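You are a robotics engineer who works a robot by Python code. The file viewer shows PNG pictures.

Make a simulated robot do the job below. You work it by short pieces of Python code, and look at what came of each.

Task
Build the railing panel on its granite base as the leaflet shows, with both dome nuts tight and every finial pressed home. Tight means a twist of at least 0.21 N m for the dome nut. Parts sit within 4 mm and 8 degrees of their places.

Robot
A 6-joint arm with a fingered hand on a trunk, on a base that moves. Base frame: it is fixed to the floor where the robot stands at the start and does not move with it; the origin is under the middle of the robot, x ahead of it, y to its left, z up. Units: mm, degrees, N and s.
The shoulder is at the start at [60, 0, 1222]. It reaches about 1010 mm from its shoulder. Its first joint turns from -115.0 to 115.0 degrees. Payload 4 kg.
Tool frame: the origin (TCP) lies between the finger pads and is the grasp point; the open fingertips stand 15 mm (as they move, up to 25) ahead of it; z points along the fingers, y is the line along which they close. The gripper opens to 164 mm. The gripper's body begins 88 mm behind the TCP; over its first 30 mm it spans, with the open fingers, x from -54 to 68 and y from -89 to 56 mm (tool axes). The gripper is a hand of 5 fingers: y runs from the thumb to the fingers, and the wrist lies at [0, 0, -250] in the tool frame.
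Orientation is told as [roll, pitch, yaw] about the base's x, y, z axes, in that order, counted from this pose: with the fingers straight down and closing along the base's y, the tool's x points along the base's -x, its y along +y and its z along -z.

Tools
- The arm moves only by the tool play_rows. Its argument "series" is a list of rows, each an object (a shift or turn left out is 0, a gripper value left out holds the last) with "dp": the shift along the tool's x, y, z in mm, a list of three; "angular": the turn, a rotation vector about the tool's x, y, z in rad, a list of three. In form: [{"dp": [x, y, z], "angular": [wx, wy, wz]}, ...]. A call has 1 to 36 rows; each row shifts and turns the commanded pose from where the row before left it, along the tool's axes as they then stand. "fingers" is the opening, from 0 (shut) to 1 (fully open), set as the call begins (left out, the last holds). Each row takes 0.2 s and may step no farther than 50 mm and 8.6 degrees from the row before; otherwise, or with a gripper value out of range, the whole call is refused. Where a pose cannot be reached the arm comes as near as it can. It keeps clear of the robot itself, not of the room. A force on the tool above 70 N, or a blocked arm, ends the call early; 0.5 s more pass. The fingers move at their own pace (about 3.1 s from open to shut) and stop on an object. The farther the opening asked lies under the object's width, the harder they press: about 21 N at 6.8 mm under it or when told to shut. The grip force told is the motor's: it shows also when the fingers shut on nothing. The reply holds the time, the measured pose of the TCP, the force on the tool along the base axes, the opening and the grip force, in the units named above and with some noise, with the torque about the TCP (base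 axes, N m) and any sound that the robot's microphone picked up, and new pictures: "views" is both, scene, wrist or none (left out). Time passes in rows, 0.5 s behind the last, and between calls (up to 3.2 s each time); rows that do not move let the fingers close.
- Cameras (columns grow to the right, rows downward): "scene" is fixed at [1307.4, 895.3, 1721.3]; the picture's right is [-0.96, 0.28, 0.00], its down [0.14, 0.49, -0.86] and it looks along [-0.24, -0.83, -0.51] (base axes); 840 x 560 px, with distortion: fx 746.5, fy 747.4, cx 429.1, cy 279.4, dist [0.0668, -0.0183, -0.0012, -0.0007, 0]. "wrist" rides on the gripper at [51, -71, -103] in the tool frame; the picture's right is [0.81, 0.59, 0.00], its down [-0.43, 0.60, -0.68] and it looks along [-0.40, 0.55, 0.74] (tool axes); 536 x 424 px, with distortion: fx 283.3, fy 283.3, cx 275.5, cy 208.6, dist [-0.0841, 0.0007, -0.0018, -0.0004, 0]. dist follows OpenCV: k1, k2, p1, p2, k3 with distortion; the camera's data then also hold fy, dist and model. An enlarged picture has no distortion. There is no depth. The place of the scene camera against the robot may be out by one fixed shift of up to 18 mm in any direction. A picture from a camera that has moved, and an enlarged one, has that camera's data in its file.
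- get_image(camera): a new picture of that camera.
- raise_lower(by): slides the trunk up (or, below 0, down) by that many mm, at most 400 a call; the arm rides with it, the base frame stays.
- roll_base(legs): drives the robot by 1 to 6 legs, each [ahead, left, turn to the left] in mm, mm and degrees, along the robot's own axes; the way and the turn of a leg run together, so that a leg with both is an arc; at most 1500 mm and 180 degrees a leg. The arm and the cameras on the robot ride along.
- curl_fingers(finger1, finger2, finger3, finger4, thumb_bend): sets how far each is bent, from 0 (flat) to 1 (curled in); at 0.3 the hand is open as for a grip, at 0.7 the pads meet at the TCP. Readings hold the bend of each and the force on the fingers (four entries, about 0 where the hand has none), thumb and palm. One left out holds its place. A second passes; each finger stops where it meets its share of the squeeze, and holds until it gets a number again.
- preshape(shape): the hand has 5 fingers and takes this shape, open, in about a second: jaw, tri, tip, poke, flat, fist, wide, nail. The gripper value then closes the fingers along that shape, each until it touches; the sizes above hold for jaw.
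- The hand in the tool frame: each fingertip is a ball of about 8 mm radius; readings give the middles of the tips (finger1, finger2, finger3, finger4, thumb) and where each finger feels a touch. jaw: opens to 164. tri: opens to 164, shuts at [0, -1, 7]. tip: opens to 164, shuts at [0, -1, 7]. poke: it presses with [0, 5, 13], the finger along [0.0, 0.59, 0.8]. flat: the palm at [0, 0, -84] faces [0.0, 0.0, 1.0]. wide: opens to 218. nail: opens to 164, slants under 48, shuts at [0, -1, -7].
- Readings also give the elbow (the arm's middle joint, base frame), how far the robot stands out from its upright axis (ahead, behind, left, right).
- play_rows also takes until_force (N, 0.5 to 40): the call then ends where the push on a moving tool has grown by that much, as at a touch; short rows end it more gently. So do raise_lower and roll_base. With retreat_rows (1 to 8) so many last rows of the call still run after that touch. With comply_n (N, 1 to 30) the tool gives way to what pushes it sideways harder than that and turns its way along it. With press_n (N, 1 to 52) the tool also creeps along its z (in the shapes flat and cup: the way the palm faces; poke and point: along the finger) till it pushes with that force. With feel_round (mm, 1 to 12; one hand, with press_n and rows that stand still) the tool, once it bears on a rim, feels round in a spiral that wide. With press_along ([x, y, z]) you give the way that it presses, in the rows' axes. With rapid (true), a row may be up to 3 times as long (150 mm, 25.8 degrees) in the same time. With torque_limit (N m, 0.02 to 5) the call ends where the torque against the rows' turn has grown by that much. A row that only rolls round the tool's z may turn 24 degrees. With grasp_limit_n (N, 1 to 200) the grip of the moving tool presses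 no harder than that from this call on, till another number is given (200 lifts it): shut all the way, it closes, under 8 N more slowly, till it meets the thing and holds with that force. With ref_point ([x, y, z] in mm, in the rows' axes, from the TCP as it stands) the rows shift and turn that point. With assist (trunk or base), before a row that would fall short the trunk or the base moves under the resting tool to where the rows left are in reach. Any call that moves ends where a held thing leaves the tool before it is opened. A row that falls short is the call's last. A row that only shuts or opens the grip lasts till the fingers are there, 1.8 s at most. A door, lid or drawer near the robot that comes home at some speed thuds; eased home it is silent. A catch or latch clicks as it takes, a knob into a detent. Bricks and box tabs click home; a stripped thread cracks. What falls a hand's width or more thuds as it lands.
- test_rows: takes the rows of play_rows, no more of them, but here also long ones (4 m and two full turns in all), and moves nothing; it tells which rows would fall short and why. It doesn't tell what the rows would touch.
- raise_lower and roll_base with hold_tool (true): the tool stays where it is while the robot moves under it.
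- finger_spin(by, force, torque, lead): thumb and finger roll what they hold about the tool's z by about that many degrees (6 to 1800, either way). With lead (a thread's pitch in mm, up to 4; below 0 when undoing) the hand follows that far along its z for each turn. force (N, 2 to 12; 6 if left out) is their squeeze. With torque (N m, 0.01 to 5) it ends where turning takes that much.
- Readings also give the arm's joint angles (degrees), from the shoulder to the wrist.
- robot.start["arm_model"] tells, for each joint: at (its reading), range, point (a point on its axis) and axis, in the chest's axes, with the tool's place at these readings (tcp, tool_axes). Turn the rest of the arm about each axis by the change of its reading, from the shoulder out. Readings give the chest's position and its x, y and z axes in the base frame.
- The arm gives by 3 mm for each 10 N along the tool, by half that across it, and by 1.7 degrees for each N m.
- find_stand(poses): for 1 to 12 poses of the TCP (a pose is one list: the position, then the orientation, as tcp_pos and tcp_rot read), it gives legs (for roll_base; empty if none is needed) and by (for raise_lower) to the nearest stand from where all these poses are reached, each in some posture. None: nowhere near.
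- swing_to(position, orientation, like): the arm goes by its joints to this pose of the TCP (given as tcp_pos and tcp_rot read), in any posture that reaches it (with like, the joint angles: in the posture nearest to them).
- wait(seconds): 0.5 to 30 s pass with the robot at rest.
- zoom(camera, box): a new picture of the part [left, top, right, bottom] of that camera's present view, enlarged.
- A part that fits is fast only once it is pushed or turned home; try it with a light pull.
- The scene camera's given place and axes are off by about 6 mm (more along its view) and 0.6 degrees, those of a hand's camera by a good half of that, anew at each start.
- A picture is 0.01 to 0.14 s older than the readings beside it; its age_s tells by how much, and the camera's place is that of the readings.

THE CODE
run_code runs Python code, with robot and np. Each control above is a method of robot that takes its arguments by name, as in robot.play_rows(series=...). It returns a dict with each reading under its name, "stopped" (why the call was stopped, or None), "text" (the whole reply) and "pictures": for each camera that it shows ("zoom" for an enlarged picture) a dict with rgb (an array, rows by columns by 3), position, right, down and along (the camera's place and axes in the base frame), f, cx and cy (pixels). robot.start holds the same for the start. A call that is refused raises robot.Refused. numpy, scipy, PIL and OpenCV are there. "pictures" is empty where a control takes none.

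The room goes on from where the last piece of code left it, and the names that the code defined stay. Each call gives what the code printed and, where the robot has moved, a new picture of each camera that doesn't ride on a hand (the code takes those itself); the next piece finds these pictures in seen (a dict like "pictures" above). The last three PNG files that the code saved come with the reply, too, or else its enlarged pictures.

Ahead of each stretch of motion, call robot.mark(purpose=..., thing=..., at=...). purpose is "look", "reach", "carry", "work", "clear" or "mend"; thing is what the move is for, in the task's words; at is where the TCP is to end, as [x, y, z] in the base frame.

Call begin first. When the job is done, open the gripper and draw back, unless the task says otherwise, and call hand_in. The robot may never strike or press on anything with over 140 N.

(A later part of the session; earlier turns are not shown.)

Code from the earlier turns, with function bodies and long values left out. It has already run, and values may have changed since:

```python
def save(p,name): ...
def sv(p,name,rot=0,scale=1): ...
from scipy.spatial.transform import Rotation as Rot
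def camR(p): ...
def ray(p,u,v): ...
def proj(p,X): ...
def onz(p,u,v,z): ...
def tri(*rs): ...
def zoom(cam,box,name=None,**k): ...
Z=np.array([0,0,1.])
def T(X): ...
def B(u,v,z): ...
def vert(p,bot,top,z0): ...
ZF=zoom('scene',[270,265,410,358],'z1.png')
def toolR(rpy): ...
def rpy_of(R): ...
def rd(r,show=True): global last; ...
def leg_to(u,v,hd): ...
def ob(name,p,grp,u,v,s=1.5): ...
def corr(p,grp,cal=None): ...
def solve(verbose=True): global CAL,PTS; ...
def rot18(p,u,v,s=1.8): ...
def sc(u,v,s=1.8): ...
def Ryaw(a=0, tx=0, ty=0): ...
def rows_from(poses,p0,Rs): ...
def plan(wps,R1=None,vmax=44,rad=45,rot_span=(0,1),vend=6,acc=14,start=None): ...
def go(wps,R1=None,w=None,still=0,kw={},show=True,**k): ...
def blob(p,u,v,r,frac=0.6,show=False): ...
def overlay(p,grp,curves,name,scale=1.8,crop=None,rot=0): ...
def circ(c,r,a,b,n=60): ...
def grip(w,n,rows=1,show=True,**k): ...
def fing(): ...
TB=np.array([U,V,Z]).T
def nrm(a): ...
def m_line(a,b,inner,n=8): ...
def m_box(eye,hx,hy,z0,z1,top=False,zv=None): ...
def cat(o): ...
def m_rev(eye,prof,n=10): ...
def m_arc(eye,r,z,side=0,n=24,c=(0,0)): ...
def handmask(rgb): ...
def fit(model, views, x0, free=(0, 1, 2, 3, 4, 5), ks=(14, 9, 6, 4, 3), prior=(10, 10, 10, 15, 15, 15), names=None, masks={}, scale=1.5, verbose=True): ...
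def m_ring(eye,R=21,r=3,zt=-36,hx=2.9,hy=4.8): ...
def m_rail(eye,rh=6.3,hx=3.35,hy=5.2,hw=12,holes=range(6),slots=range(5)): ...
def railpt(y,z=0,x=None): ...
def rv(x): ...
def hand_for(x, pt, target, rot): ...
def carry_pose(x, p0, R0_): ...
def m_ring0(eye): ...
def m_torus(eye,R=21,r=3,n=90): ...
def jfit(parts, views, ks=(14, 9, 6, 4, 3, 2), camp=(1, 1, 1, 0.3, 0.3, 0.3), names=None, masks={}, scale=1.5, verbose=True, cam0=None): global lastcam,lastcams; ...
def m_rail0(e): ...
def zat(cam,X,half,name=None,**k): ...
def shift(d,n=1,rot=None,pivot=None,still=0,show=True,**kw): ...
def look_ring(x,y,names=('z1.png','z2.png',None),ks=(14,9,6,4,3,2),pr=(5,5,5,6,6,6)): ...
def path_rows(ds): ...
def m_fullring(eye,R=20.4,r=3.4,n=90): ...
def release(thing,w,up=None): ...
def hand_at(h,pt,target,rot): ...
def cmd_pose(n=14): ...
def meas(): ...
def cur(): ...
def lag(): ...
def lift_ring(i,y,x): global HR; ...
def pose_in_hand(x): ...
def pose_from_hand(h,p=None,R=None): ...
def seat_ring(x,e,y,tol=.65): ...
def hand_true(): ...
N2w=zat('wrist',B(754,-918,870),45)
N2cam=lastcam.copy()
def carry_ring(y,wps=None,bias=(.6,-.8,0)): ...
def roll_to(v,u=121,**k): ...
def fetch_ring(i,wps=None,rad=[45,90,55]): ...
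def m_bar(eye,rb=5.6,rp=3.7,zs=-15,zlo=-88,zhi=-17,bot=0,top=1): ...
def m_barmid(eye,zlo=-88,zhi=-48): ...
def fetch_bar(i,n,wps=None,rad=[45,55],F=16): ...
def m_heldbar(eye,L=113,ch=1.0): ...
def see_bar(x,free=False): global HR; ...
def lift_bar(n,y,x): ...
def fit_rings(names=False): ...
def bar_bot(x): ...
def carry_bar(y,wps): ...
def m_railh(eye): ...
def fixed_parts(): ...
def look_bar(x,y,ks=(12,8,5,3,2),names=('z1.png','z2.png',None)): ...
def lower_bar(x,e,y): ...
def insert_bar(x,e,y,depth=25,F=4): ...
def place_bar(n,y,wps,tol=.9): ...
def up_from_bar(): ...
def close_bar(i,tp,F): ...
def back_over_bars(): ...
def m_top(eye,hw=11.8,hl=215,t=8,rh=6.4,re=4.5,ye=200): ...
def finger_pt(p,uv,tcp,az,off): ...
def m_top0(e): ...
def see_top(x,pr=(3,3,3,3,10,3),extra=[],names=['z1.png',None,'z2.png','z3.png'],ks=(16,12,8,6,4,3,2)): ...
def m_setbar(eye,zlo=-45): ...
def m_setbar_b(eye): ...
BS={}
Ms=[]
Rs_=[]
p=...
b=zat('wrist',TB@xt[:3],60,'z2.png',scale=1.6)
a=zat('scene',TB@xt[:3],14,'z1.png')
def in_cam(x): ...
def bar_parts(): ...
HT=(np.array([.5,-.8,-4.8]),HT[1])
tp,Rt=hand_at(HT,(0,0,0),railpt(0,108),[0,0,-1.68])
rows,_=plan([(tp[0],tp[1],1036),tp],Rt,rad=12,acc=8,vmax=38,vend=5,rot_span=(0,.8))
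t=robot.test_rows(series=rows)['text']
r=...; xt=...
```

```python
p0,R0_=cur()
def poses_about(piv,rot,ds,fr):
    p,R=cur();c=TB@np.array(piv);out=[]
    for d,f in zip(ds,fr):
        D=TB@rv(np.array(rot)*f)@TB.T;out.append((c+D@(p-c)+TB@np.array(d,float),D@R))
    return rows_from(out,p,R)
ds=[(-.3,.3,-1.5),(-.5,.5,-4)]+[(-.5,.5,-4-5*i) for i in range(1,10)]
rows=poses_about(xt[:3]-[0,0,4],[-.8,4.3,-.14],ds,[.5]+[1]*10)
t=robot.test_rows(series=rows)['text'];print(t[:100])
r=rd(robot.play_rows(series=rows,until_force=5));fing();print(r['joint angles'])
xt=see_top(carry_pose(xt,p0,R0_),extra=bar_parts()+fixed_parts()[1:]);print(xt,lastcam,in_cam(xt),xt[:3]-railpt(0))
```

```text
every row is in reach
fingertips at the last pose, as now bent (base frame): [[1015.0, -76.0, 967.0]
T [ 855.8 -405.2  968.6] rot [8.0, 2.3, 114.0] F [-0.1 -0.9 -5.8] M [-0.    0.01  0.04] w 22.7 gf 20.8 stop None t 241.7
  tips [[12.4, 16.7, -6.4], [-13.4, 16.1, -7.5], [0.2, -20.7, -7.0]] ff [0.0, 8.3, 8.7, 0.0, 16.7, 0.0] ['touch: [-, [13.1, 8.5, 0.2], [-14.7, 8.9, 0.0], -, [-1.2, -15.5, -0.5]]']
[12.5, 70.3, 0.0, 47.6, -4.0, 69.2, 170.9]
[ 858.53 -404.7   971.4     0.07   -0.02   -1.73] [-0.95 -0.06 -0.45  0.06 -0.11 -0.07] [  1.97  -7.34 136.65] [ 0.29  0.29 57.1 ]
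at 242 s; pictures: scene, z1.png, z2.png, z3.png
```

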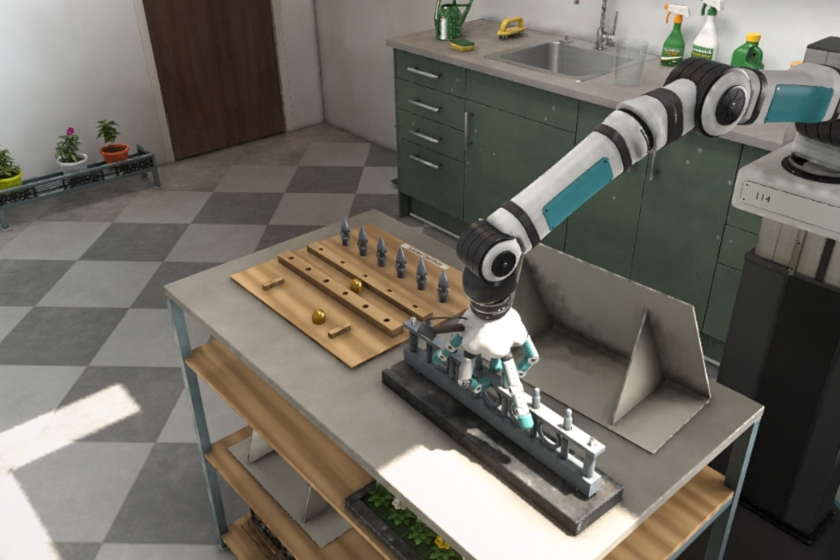

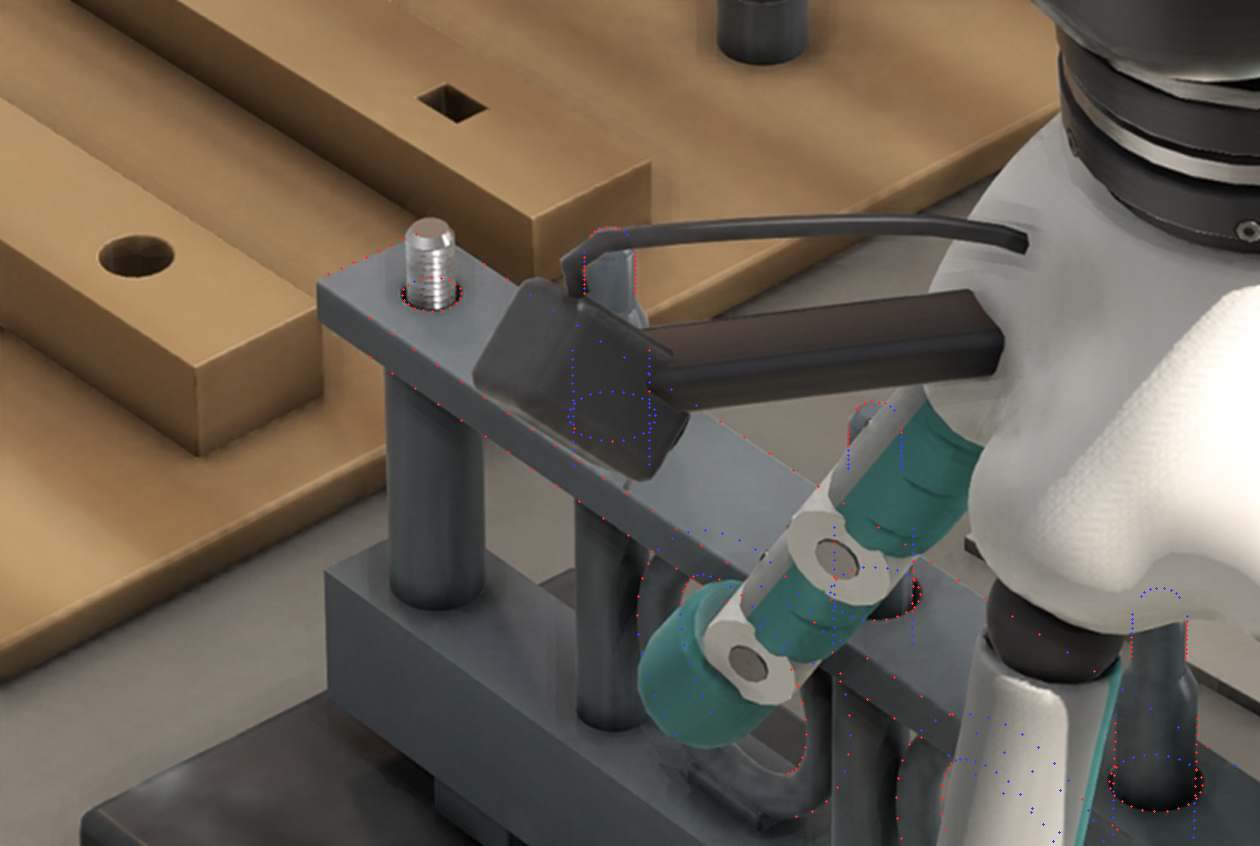

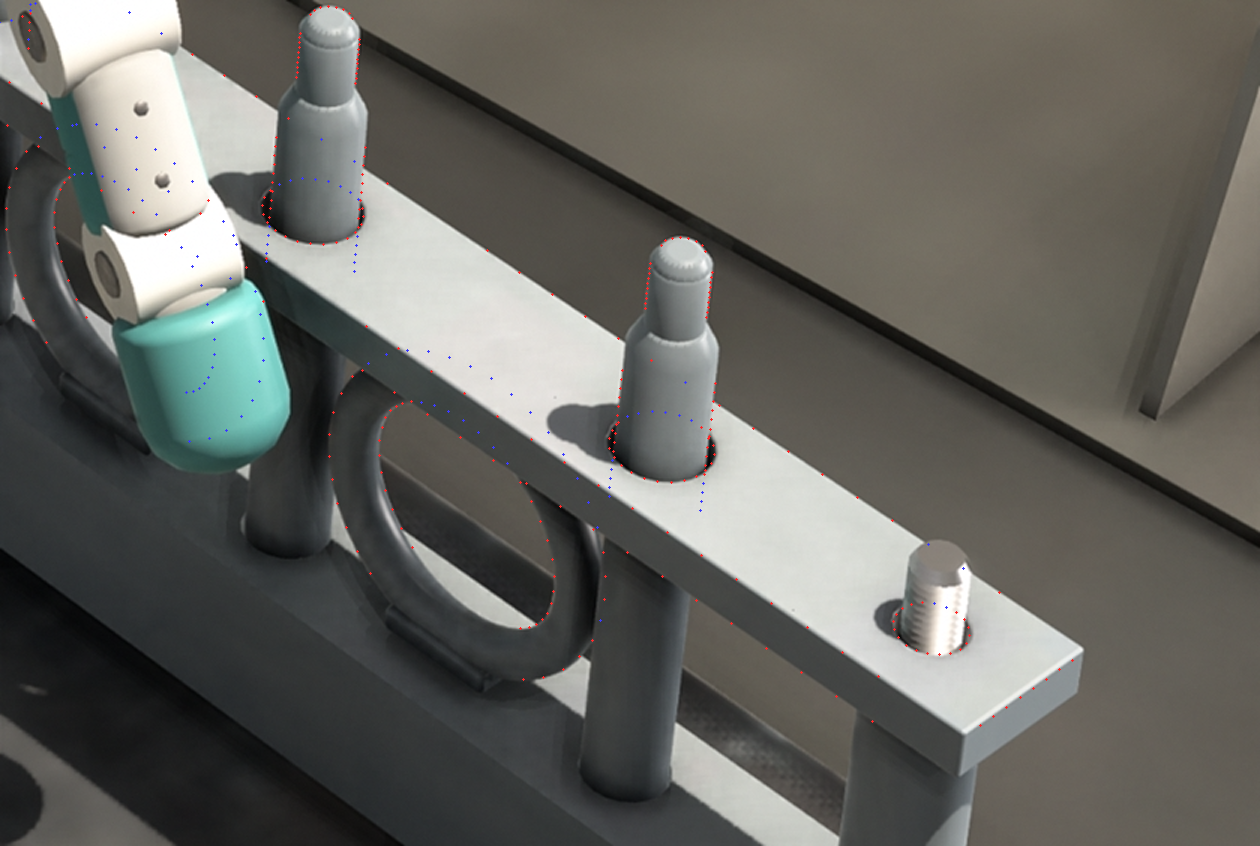

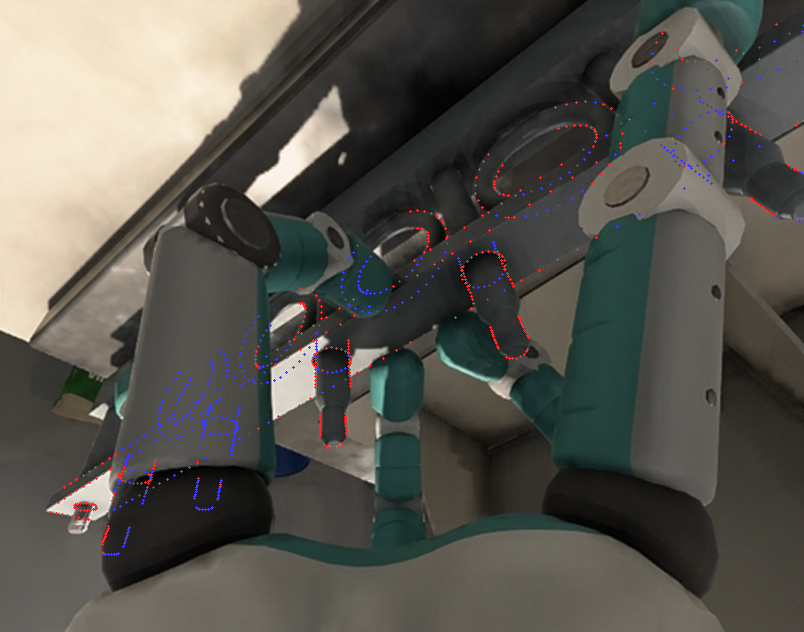

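```python
p0,R0_=cur()
r=rd(robot.play_rows(series=path_rows([(0,0,-1),(0,0,-2),(0,0,-3),(0,0,-4)]),until_force=5));fing()
xt=see_top(carry_pose(xt,p0,R0_),extra=bar_parts()+fixed_parts()[1:],names=None);print(xt,xt[:3]-railpt(0))
# the nuts
for n,c in dict(a=(886,-870),b=(754,-918)).items(): globals()['NZ'+n]=zat('scene',B(*c,870),12,'z%s.png'%n)
sv(N2w,'z3.png',0,1.5)
```

```text
T [ 855.4 -404.5  968.2] rot [8.0, 2.3, 114.0] F [ 0.1  0.2 -4.5] M [0.04 0.03 0.  ] w 23.2 gf 21.1 stop stopped in row 4: the force on the tool changed by as much as was asked; the commanded pose now lies on the row's line, as far along as the tool got t 243.3
  tips [[11.4, 15.6, -6.5], [-13.4, 16.1, -7.5], [0.2, -20.7, -7.0]] ff [0.0, 8.7, 8.9, 0.0, 17.7, 0.0] ['touch: [-, [12.9, 8.7, 0.1], [-14.2, 8.4, 0.9], -, [-1.0, -14.8, -1.4]]', "stopped in row 4: the force on the tool changed by as much as was asked; the commanded pose now lies on the row's line, as far along as the tool got"]
[ 858.28 -404.76  970.57    0.04    0.22   -1.64] [ 0.04  0.23 56.27]
at 243 s; pictures: scene, za.png, zb.png, z3.png
```

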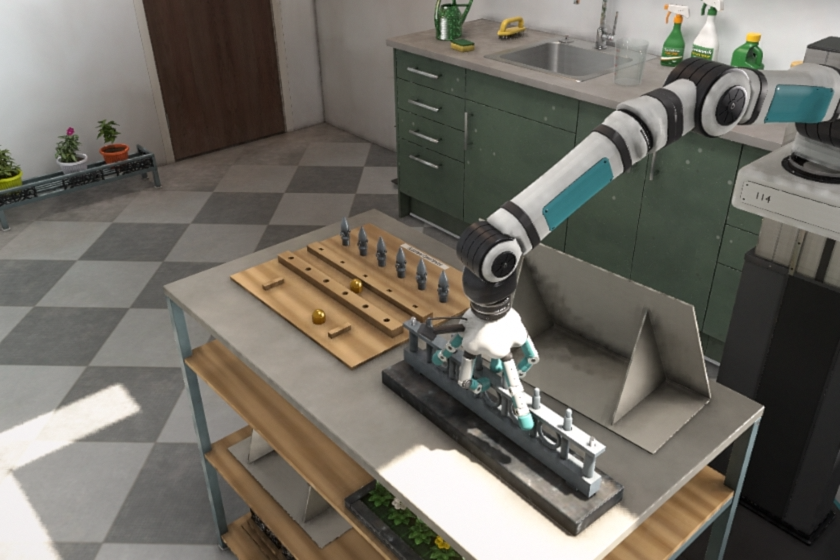

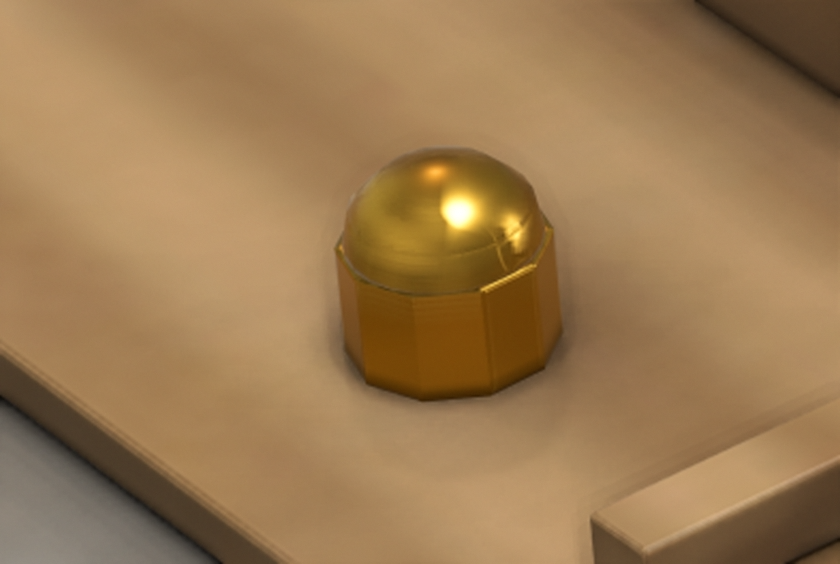

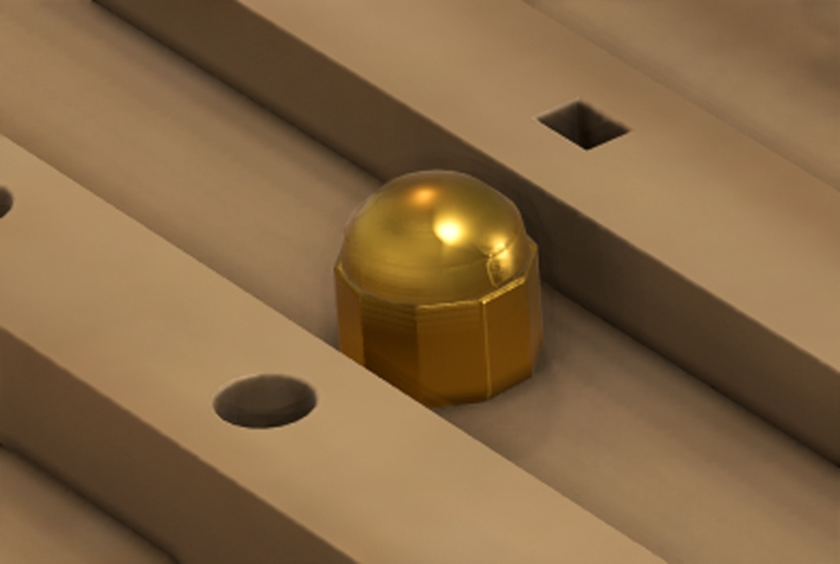

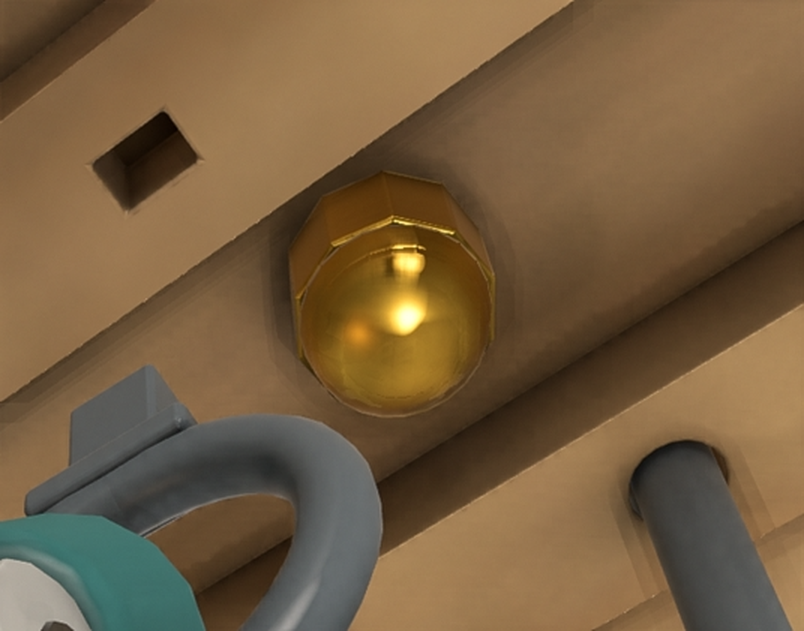

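```python
release('top rail',44)
def m_nut(eye,ph=0,rc=13.6,hp=14.5,rd_=12.3,zc=17,parts='pd'):
    o=[];az=np.arctan2(eye[1],eye[0])
    if 'p' in parts:
        a=np.radians(ph)+np.arange(10)*np.pi/5;Vx=np.stack([rc*np.cos(a),rc*np.sin(a),0*a],1)
        k0=int(np.round((az-np.radians(ph))/(np.pi/5)-.5)) if 'k' not in m_nut.__dict__ else m_nut.k
        for k in range(k0-1,k0+2):
            A,B_=Vx[k%10],Vx[(k+1)%10];o+=[m_line(A,B_,(0,0,5),6),m_line(A+Z*hp,B_+Z*hp,(0,0,hp),5)]
        for sg in(1,-1):
            n=np.array([-np.sin(az),np.cos(az),0])*sg;A=Vx[np.argmax(Vx@n)];o.append(m_line(A,A+Z*hp,(0,0,7),8))
    if 'd' in parts:
        c=Z*zc;w_=nrm(eye-c);e1=nrm(np.cross(Z,w_));e2=np.cross(w_,e1);t=np.linspace(.35,np.pi-.35,20)[:,None];D=np.linalg.norm(eye-c)
        d=(np.cos(t)*e1+np.sin(t)*e2)*np.sqrt(1-(rd_/D)**2)+w_*rd_/D
        o.append((c+rd_*d,-np.sin(t)*e1+np.cos(t)*e2,c+.5*rd_*d))
    return cat(o)
ZT=857.2
for p_,q in((NZa,(453,345)),(NZb,(440,352))): print(T(onz(corr(p_,'S'),*q,ZT)))
N1=jfit([(m_nut,list(T(onz(corr(NZa,'S'),453,345,ZT)))+[0,0,0,0,13.6,14.5,12.3,17],[3,3,0,0,0,0,15,1,2,1,3])],[(NZa,'S')],names=['z1.png'],ks=(14,9,6,4,3))[0]
N2=jfit([(m_nut,list(T(onz(corr(NZb,'S'),440,352,ZT)))+[0,0,0]+list(N1[6:]),[3,3,1,0,0,0,15,.3,.5,.3,.5])],[(NZb,'S'),(N2w,'w')],names=['z2.png','z3.png'],ks=(14,9,6,4,3),camp=(.5,.5,.5,.1,.1,.1),cam0=N2cam)[0]
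zf=corr(ZF,'S');print('block',[T(onz(zf,*q,ZT+10)).round() for q in[(346,404),(367,419),(486,364),(467,348)]],vert(zf,(367,444),(367,419),ZT))
```

```text
T [ 855.3 -404.4  968. ] rot [7.8, 2.4, 113.9] F [ 0.  -0.2  0. ] M [ 0.01 -0.02  0.  ] w 41.7 gf 0.1 stop None t 244.9
[ 881.18 -871.64  857.2 ]
[ 750.97 -918.75  857.2 ]
 part [ 880.44 -872.35  857.2     0.      0.      0.      2.83   13.86   15.79
   13.52   13.44]
 cam [0. 0. 0. 0. 0. 0.] inliers [[(56, 66)]]
 part [ 751.56 -917.21  857.82    0.      0.      0.      6.     13.85   16.19
   13.01   14.38]
 cam [-0.08  0.37  0.11 -0.1   0.02 -0.04] inliers [[(48, 59)], [(55, 69)]]
block [array([ 898., -815.,  867.]), array([ 898., -803.,  867.]), array([ 849., -803.,  867.]), array([ 848., -815.,  867.])] 867.1111460226642
at 245 s; pictures: scene, z1.png, z2.png, z3.png
```

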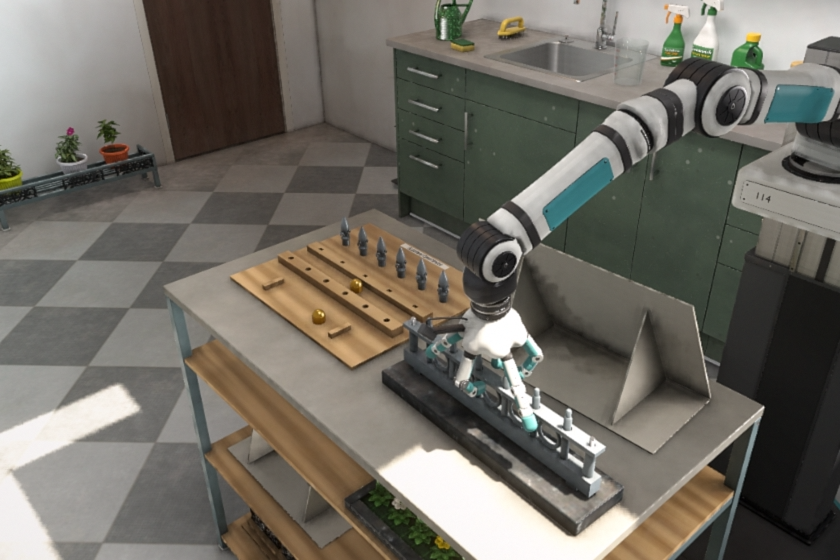

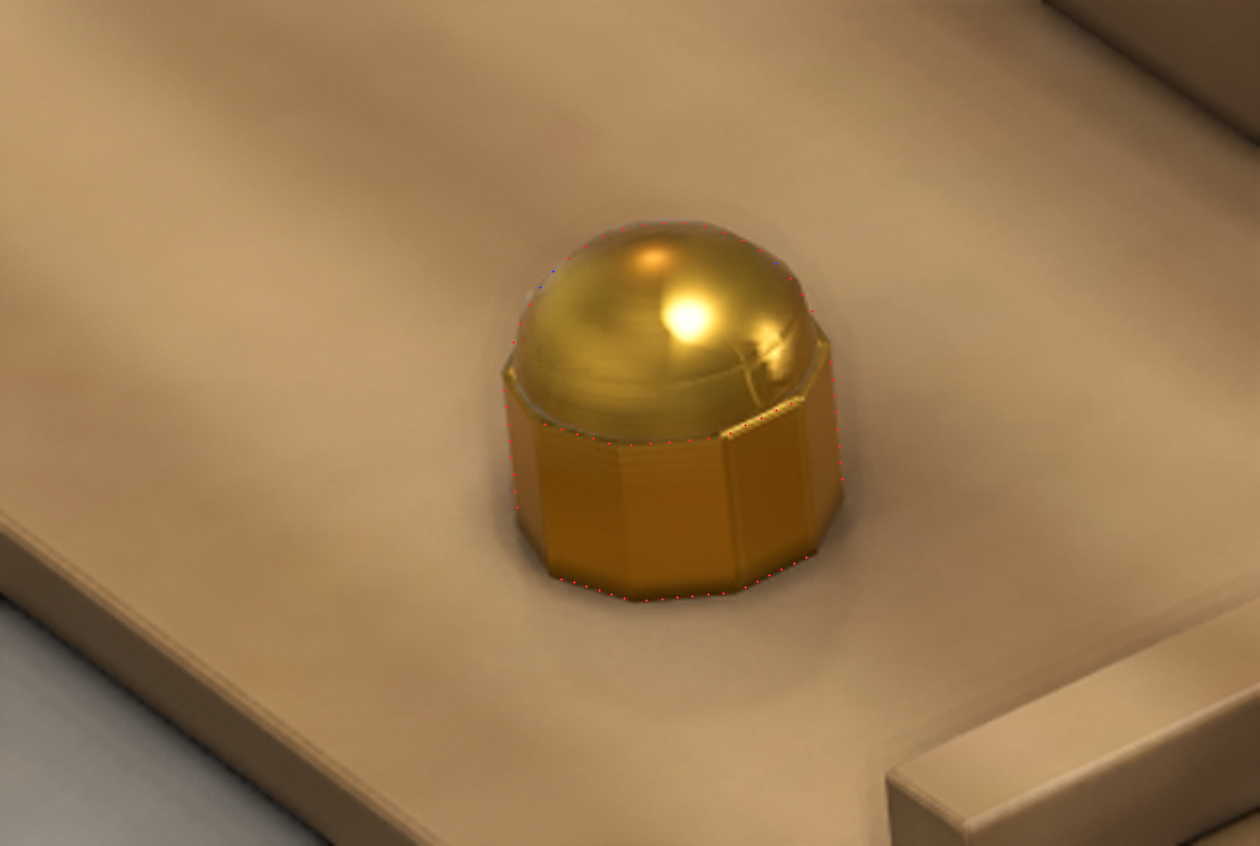

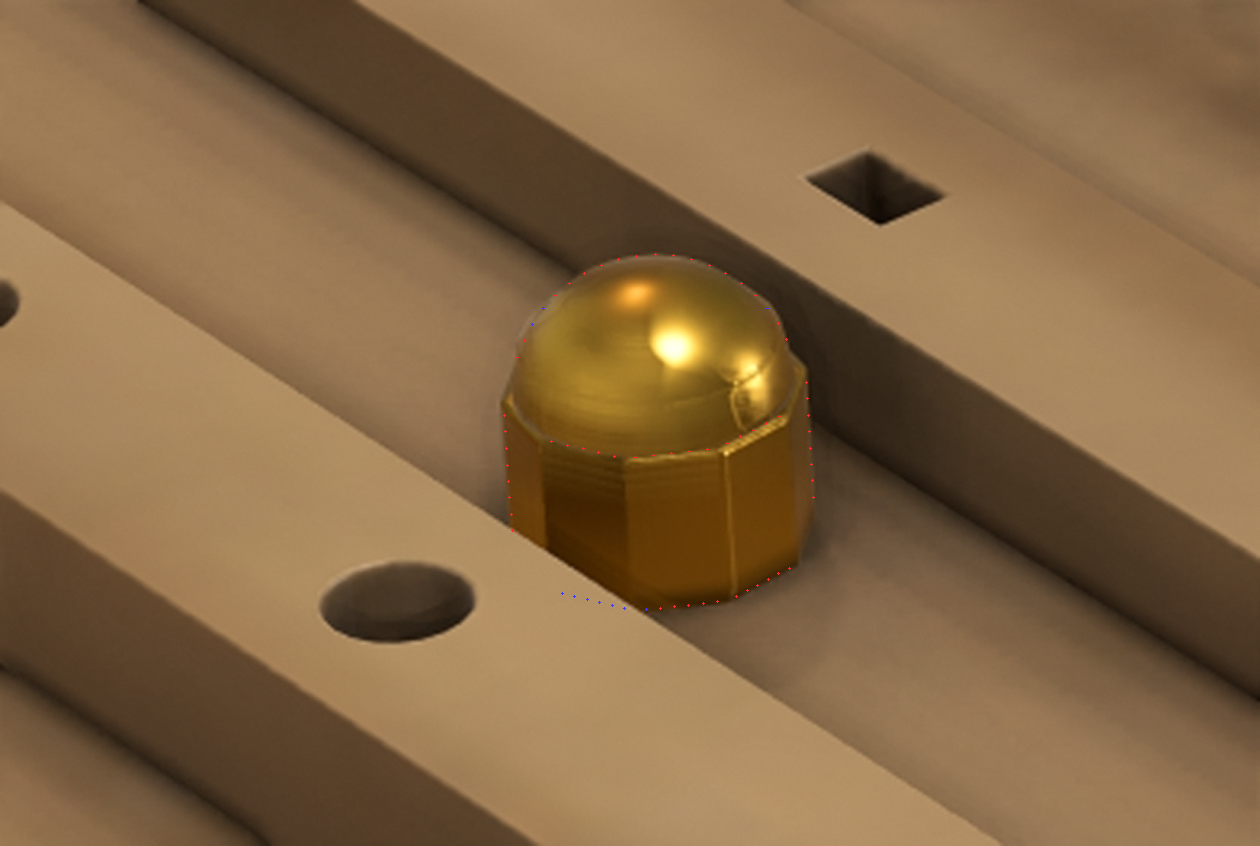

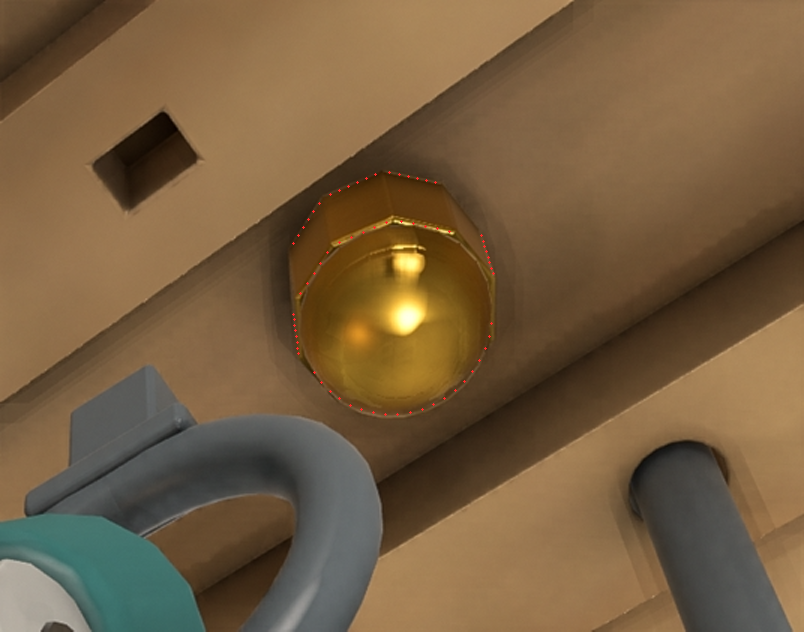

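```python
n1=np.array([880.7,-872.0,857.2])
robot.mark(purpose='reach',thing='first dome nut',at=B(n1[0],n1[1],873.7).tolist())
p=T(cur()[0]);r=go([(p[0],p[1],1050)],Ryaw(179.5),rot_span=(.5,1),vend=12)
r=rd(robot.preshape(shape='tip'))
r=roll_to(-700,124)
rows,_=plan([(n1[0],n1[1],935),(n1[0],n1[1],880)],Ryaw(-8),rot_span=(0,.72),rad=30,vend=6);t=robot.test_rows(series=rows)['text'];print(len(rows),t[:200])
assert t.startswith('every')
r=rd(robot.play_rows(series=rows,fingers=40/164));lag();print(r['joint angles'])
NUT=[3,13.86,16,13.2,14]
a=zat('scene',TB@n1,25);b=zat('wrist',TB@(n1+[0,0,12]),70)
o=jfit([(m_nut,list(n1)+[0,0,0]+NUT,[.3,.3,0,0,0,0,5])],[(a,'S'),(b,'w')],camp=(1.5,1.5,1.5,.15,.15,.15),ks=(20,14,9,6,4,3),names=['z1.png','z2.png'])
print('hand - nut',hand_true()-n1)
```

```text
T [ 855.3 -404.  1050. ] rot [0.1, -0.1, 114.8] F [0.  0.  1.2] M [-0.    0.01  0.  ] w 41.7 gf 0.1 stop None t 246.3
T [ 855.2 -404.2 1050.3] rot [0.1, -0.1, 114.8] F [-0.6  0.1 -0.4] M [-0.01 -0.03  0.02] w 156.0 gf 0.1 stop None t 247.2
T [ 855.2 -859.2 1049.4] rot [0.2, -0.1, 114.5] F [ 0.  -0.1  0.1] M [-0.02 -0.    0.02] w 162.8 gf 0.1 stop None t 250.1
  base [ 123.2 -697.2] 25.1
Traceback (most recent call last):
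  File "code72", line 7, in <module>
    rows,_=plan([(n1[0],n1[1],935),(n1[0],n1[1],880)],Ryaw(-8),rot_span=(0,.72),rad=30,vend=6);t=robot.test_rows(series=rows)['text'];print(len(rows),t[:200])
                                                                                                 ~~~~~~~~~~~~~~~^^^^^^^^^^^^^
Refused: the rows must be a list of 1 to 36 entries
at 250 s; pictures: scene
```

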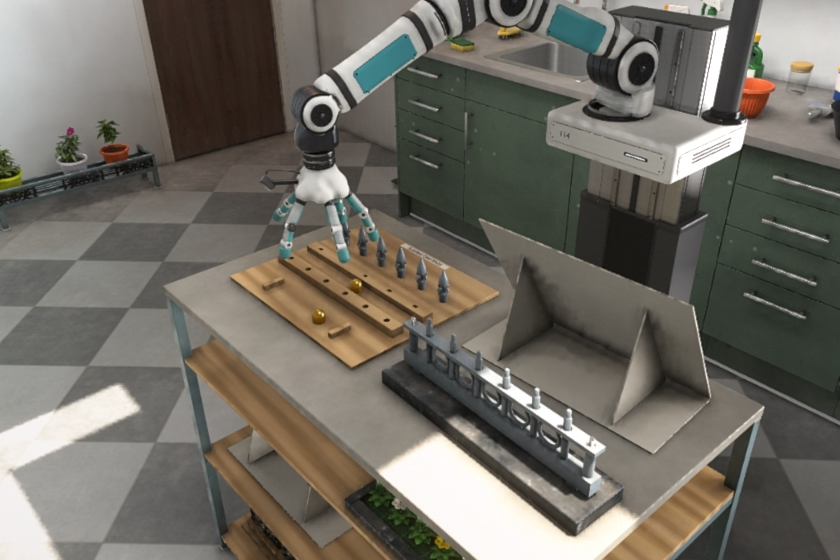

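```python
p0,R0_=cur();R1=Ryaw(-8);w_=Rot.from_matrix(R0_.T@R1).as_rotvec();print(np.degrees(w_))
poses=[];N=21;q=B(n1[0],n1[1],925)
for i in range(1,N+1):
    f=i/N;g=min(1,f*1.25);poses.append((np.r_[p0[:2]+(q-p0)[:2]*g,p0[2]+(q[2]-p0[2])*f],R0_@Rot.from_rotvec(w_*f).as_matrix()))
for z in(912,898,886,880): poses.append((B(n1[0],n1[1],z),R1))
rows=rows_from(poses,p0,R0_);t=robot.test_rows(series=rows)['text'];print(len(rows),t[:200])
assert t.startswith('every')
r=rd(robot.play_rows(series=rows,fingers=40/164));lag();print(r['joint angles'])
NUT=[3,13.86,16,13.2,14]
a=zat('scene',TB@n1,25);b=zat('wrist',TB@(n1+[0,0,12]),70)
o=jfit([(m_nut,list(n1)+[0,0,0]+NUT,[.3,.3,0,0,0,0,5])],[(a,'S'),(b,'w')],camp=(1.5,1.5,1.5,.15,.15,.15),ks=(20,14,9,6,4,3),names=['z1.png','z2.png'])
print('hand - nut',hand_true()-n1)
```

```text
[  -0.24    0.16 -172.8 ]
25 every row is in reach
fingertips at the last pose, as now bent (base frame): [[1101.0, -315.0, 892.0], [1223.0, -340.0, 874.0], [1253.0, -440.0, 874.0], [1168.0, -530.0, 891.0], [1083.0, -439.0, 875.0
T [ 882.1 -872.6  881.9] rot [-0.2, 0.1, -72.6] F [-0.4  0.3  0.3] M [ 0.01 -0.    0.02] w 39.4 gf 0.1 stop None t 255.5
  measured - commanded [ 1.4 -0.5  1.2]
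[14.3, 80.3, 0.0, 41.5, 0.0, 58.3, -6.3]
 part [ 880.49 -872.53  857.2     0.      0.      0.      2.86   13.86   16.
   13.2    14.  ]
 cam [ 0.3  -0.16 -0.39 -0.04 -0.02 -0.01] inliers [[(41, 57)], [(57, 69)]]
hand - nut [ 1.32 -0.01 24.82]
at 255 s; pictures: scene, z1.png, z2.png
```

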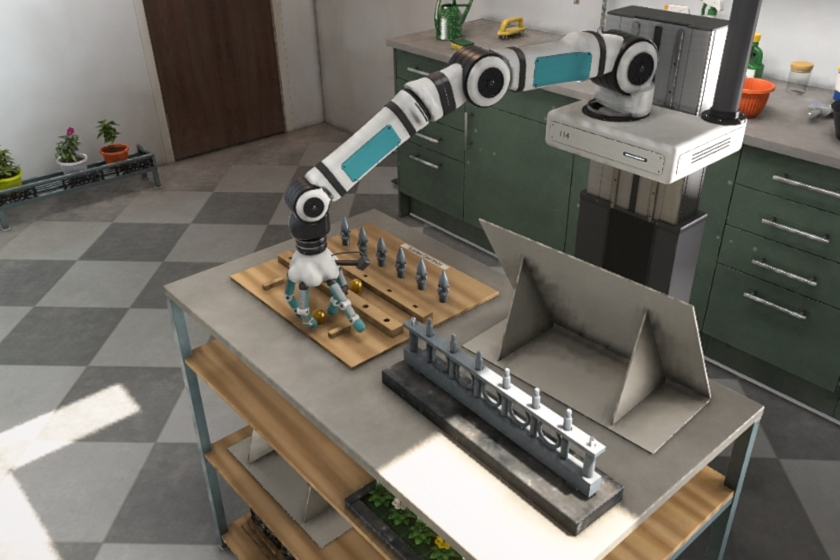

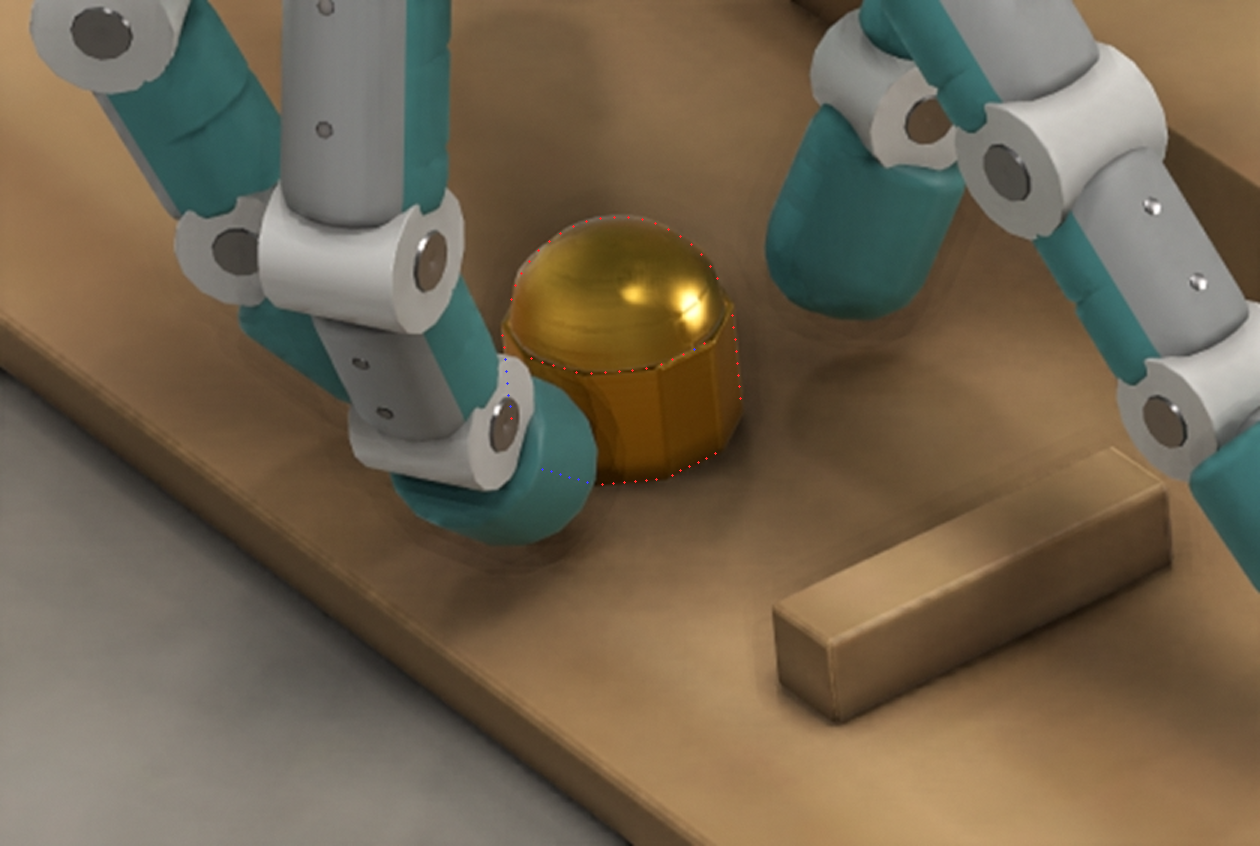

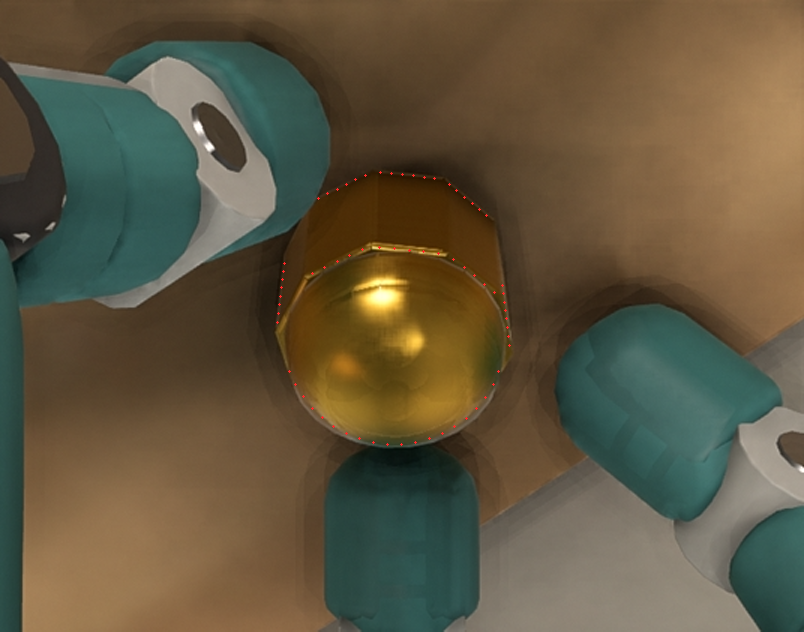

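```python
def m_stud(eye,r=4,h=70): return cat([m_rev(eye,[((r,58),(r,67))],n=30),m_arc(eye,r-1,h,-1,10)])
ST={}
for y in(-200,200):
    a=zat('scene',TB@railpt(y,62),14)
    ST[y]=jfit([(m_stud,list(railpt(y))+[0,0,0,4,70],[.3,.3,0,0,0,0,.3,2])],[(a,'S')],ks=(10,6,4,3),verbose=False)[0];print(ST[y][:3]-railpt(y),ST[y][6:])
r=rd(robot.play_rows(series=path_rows([(-1.2,-.4,-4.5),(-1.3,-.4,-7.6)]),until_force=3))
r=grip(0,12);fing()
p0,R0_=cur();xn=np.r_[o[0][:6]];NUT[0]=o[0][6]
robot.mark(purpose='carry',thing='first dome nut',at=(TB@railpt(-200,87)).tolist())
p=T(p0);s=railpt(-200)
r=go([(p[0],p[1],960),(s[0],s[1]-70,1035),(s[0],s[1],1035),(s[0],s[1],1006)],Ryaw(26),rad=[50,30,20],acc=10,vend=5,rot_span=(.15,.7),still=1);fing();lag()
def m_nutk(eye,*a): return m_nut(eye,*a)
def look_nut(x,y,names=('z1.png','z2.png',None),ks=(16,10,6,4,3),pr=(3,3,3,4,4,8)):
    P=TB@(x[:3]+[0,0,8]);a=zat('scene',P,26);b=zat('wrist',P,70);c=zat('wrist',P,170)
    j=0 if y<0 else 5
    x=jfit([(m_nut,list(x[:6])+NUT,pr),(m_top0,XT,[]),(m_setbar_b,BS[j][:6],[])],[(a,'S'),(b,'w'),(c,'w')],names=names,ks=ks,verbose=False)[0][:6]
    e=x[:3]-railpt(y,56.1);print('nut foot - seat',e.round(2),'rot',x[3:6].round(1),'cam',lastcam.round(1),'hand - seat',(hand_true()-railpt(y,56.1)).round(1));return x,e
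vs=[(zat('scene',TB@railpt(y,56),38),'S') for y in(0,150)]
XT=jfit([(m_top0,xt[:6],[.5,.5,.3,.05,.3,.2])],vs,ks=(5,3,2))[0][:6]
xn,e=look_nut(carry_pose(xn,p0,R0_),-200)
```

```text
[-0.04  0.05  0.  ] [ 3.9  69.25]
[ 0.02 -0.01  0.  ] [ 3.93 69.36]
T [ 880.2 -873.6  874.5] rot [-0.1, 0.1, -72.6] F [-0.   0.2  1.6] M [-0.02 -0.02 -0.05] w 40.0 gf 0.0 stop stopped in row 2: the force on the tool changed by as much as was asked; the commanded pose now lies on the row's line, as far along as the tool got t 256.7
T [ 880.1 -873.7  874. ] rot [-0.1, 0.1, -72.6] F [ 0.5 -0.2 -0.1] M [-0.01 -0.03 -0.03] w 25.3 gf 7.8 stop None t 258.2
  tips [[11.0, 16.5, 5.9], [-11.9, 16.2, 6.0], [0.4, -18.0, 6.5]] ff [0.0, 5.7, 7.2, 0.0, 9.6, 0.1] ['touch: [-, [8.9, 11.5, 5.5], [-10.2, 11.6, 7.7], -, [-1.7, -12.3, 5.5]]']
T [ 850.6 -605.1 1006.4] rot [-0.1, -0.1, -38.9] F [ 0.5  0.4 -0.2] M [-0.01  0.03 -0.02] w 23.8 gf 11.8 stop None t 261.9
  tips [[10.8, 15.0, 5.8], [-11.9, 16.0, 5.8], [0.4, -18.0, 6.5]] ff [0.0, 5.1, 6.5, 0.0, 9.5, 0.0] ['touch: [-, [9.4, 9.7, 5.6], [-10.0, 11.1, 6.3], -, [-1.3, -13.5, 5.8]]']
  measured - commanded [-1.8 -0.3  0.6]
 part [ 858.21 -404.76  970.54    0.03    0.33   -1.63]
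 cam [0. 0. 0. 0. 0. 0.] inliers [[(152, 163)], [(119, 133)]]
nut foot - seat [ 0.63  1.16 18.19] rot [ 4.5 -1.6 23.6] cam [ 0.6  1.2 -2.   0.3  0.2 -0.1] hand - seat [-1.7 -0.1 38.6]
at 262 s; pictures: scene, z1.png, z2.png
```

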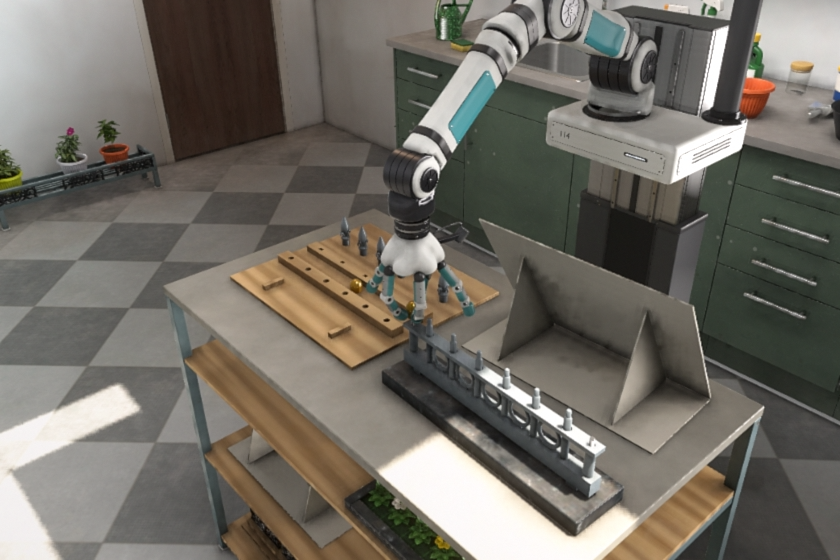

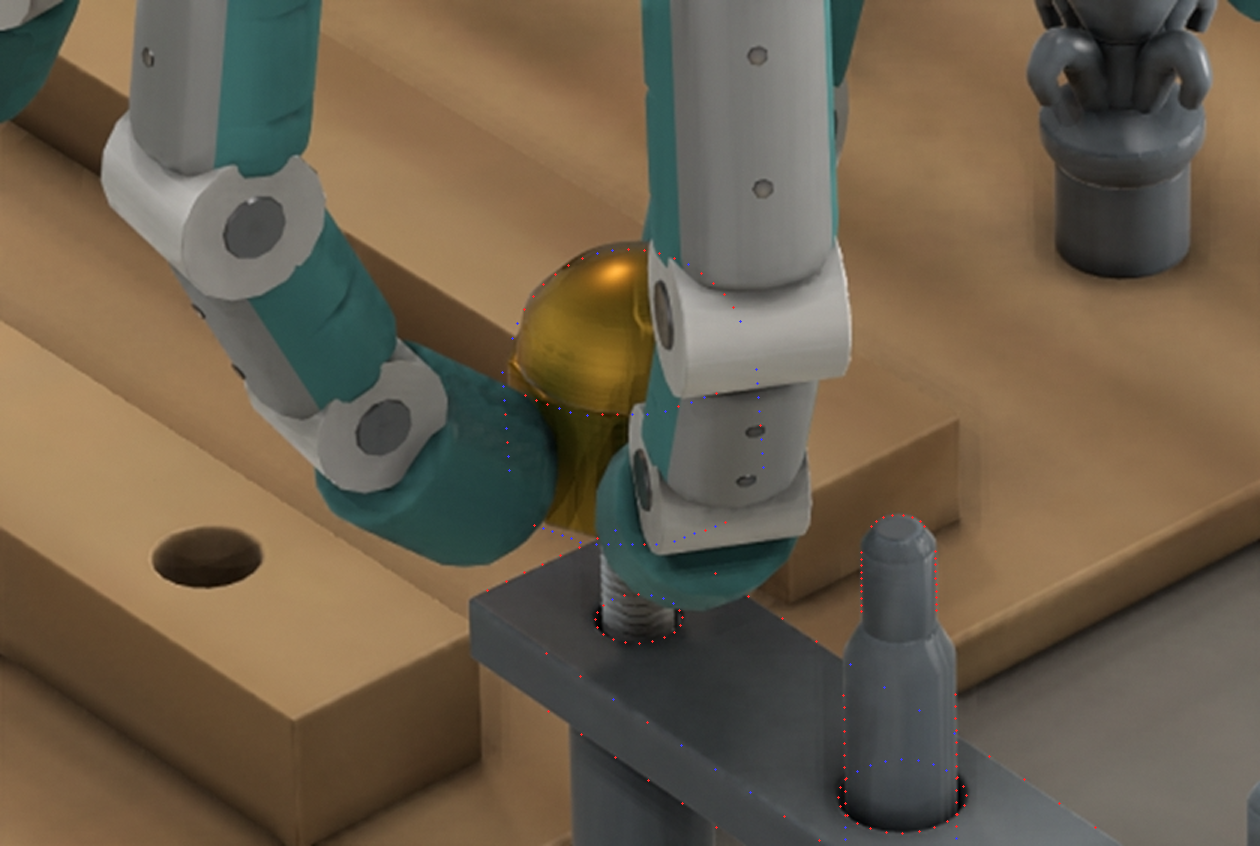

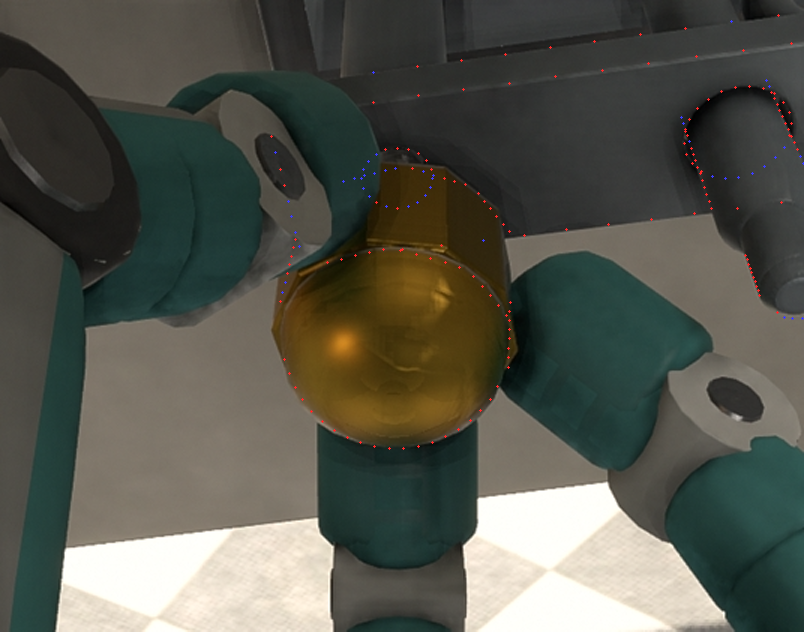

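```python
xn0=carry_pose(np.r_[o[0][:6]],p0,R0_);print(xn0,xn0[:3]-railpt(-200,56.1))
P=TB@(xn0[:3]+[0,0,8]);a=zat('scene',P,20,'z1.png',scale=1.5);b=zat('wrist',P,50,'z2.png',scale=1.8);c=zat('wrist',P,170)
oo=jfit([(m_top0,XT,[]),(m_setbar_b,BS[0][:6],[]),(m_setbar_b,BS[1][:6],[])]+fixed_parts()[1:],[(c,'w')],ks=(6,4,3,2),names=['z3.png'])
camc=lastcam.copy();print(hand_true()-railpt(-200,56.1))
```

```text
[ 853.3  -604.34  988.36   -0.12    0.05   33.95] [ 0.94  0.53 17.83]
 cam [ 0.78  1.3  -0.79  0.23  0.11 -0.03] inliers [[(61, 75), (43, 54), (1, 5), (22, 37), (4, 8), (0, 0), (0, 0), (0, 0)]]
[-0.81  0.17 37.7 ]
at 262 s; pictures: z1.png, z2.png, z3.png
```

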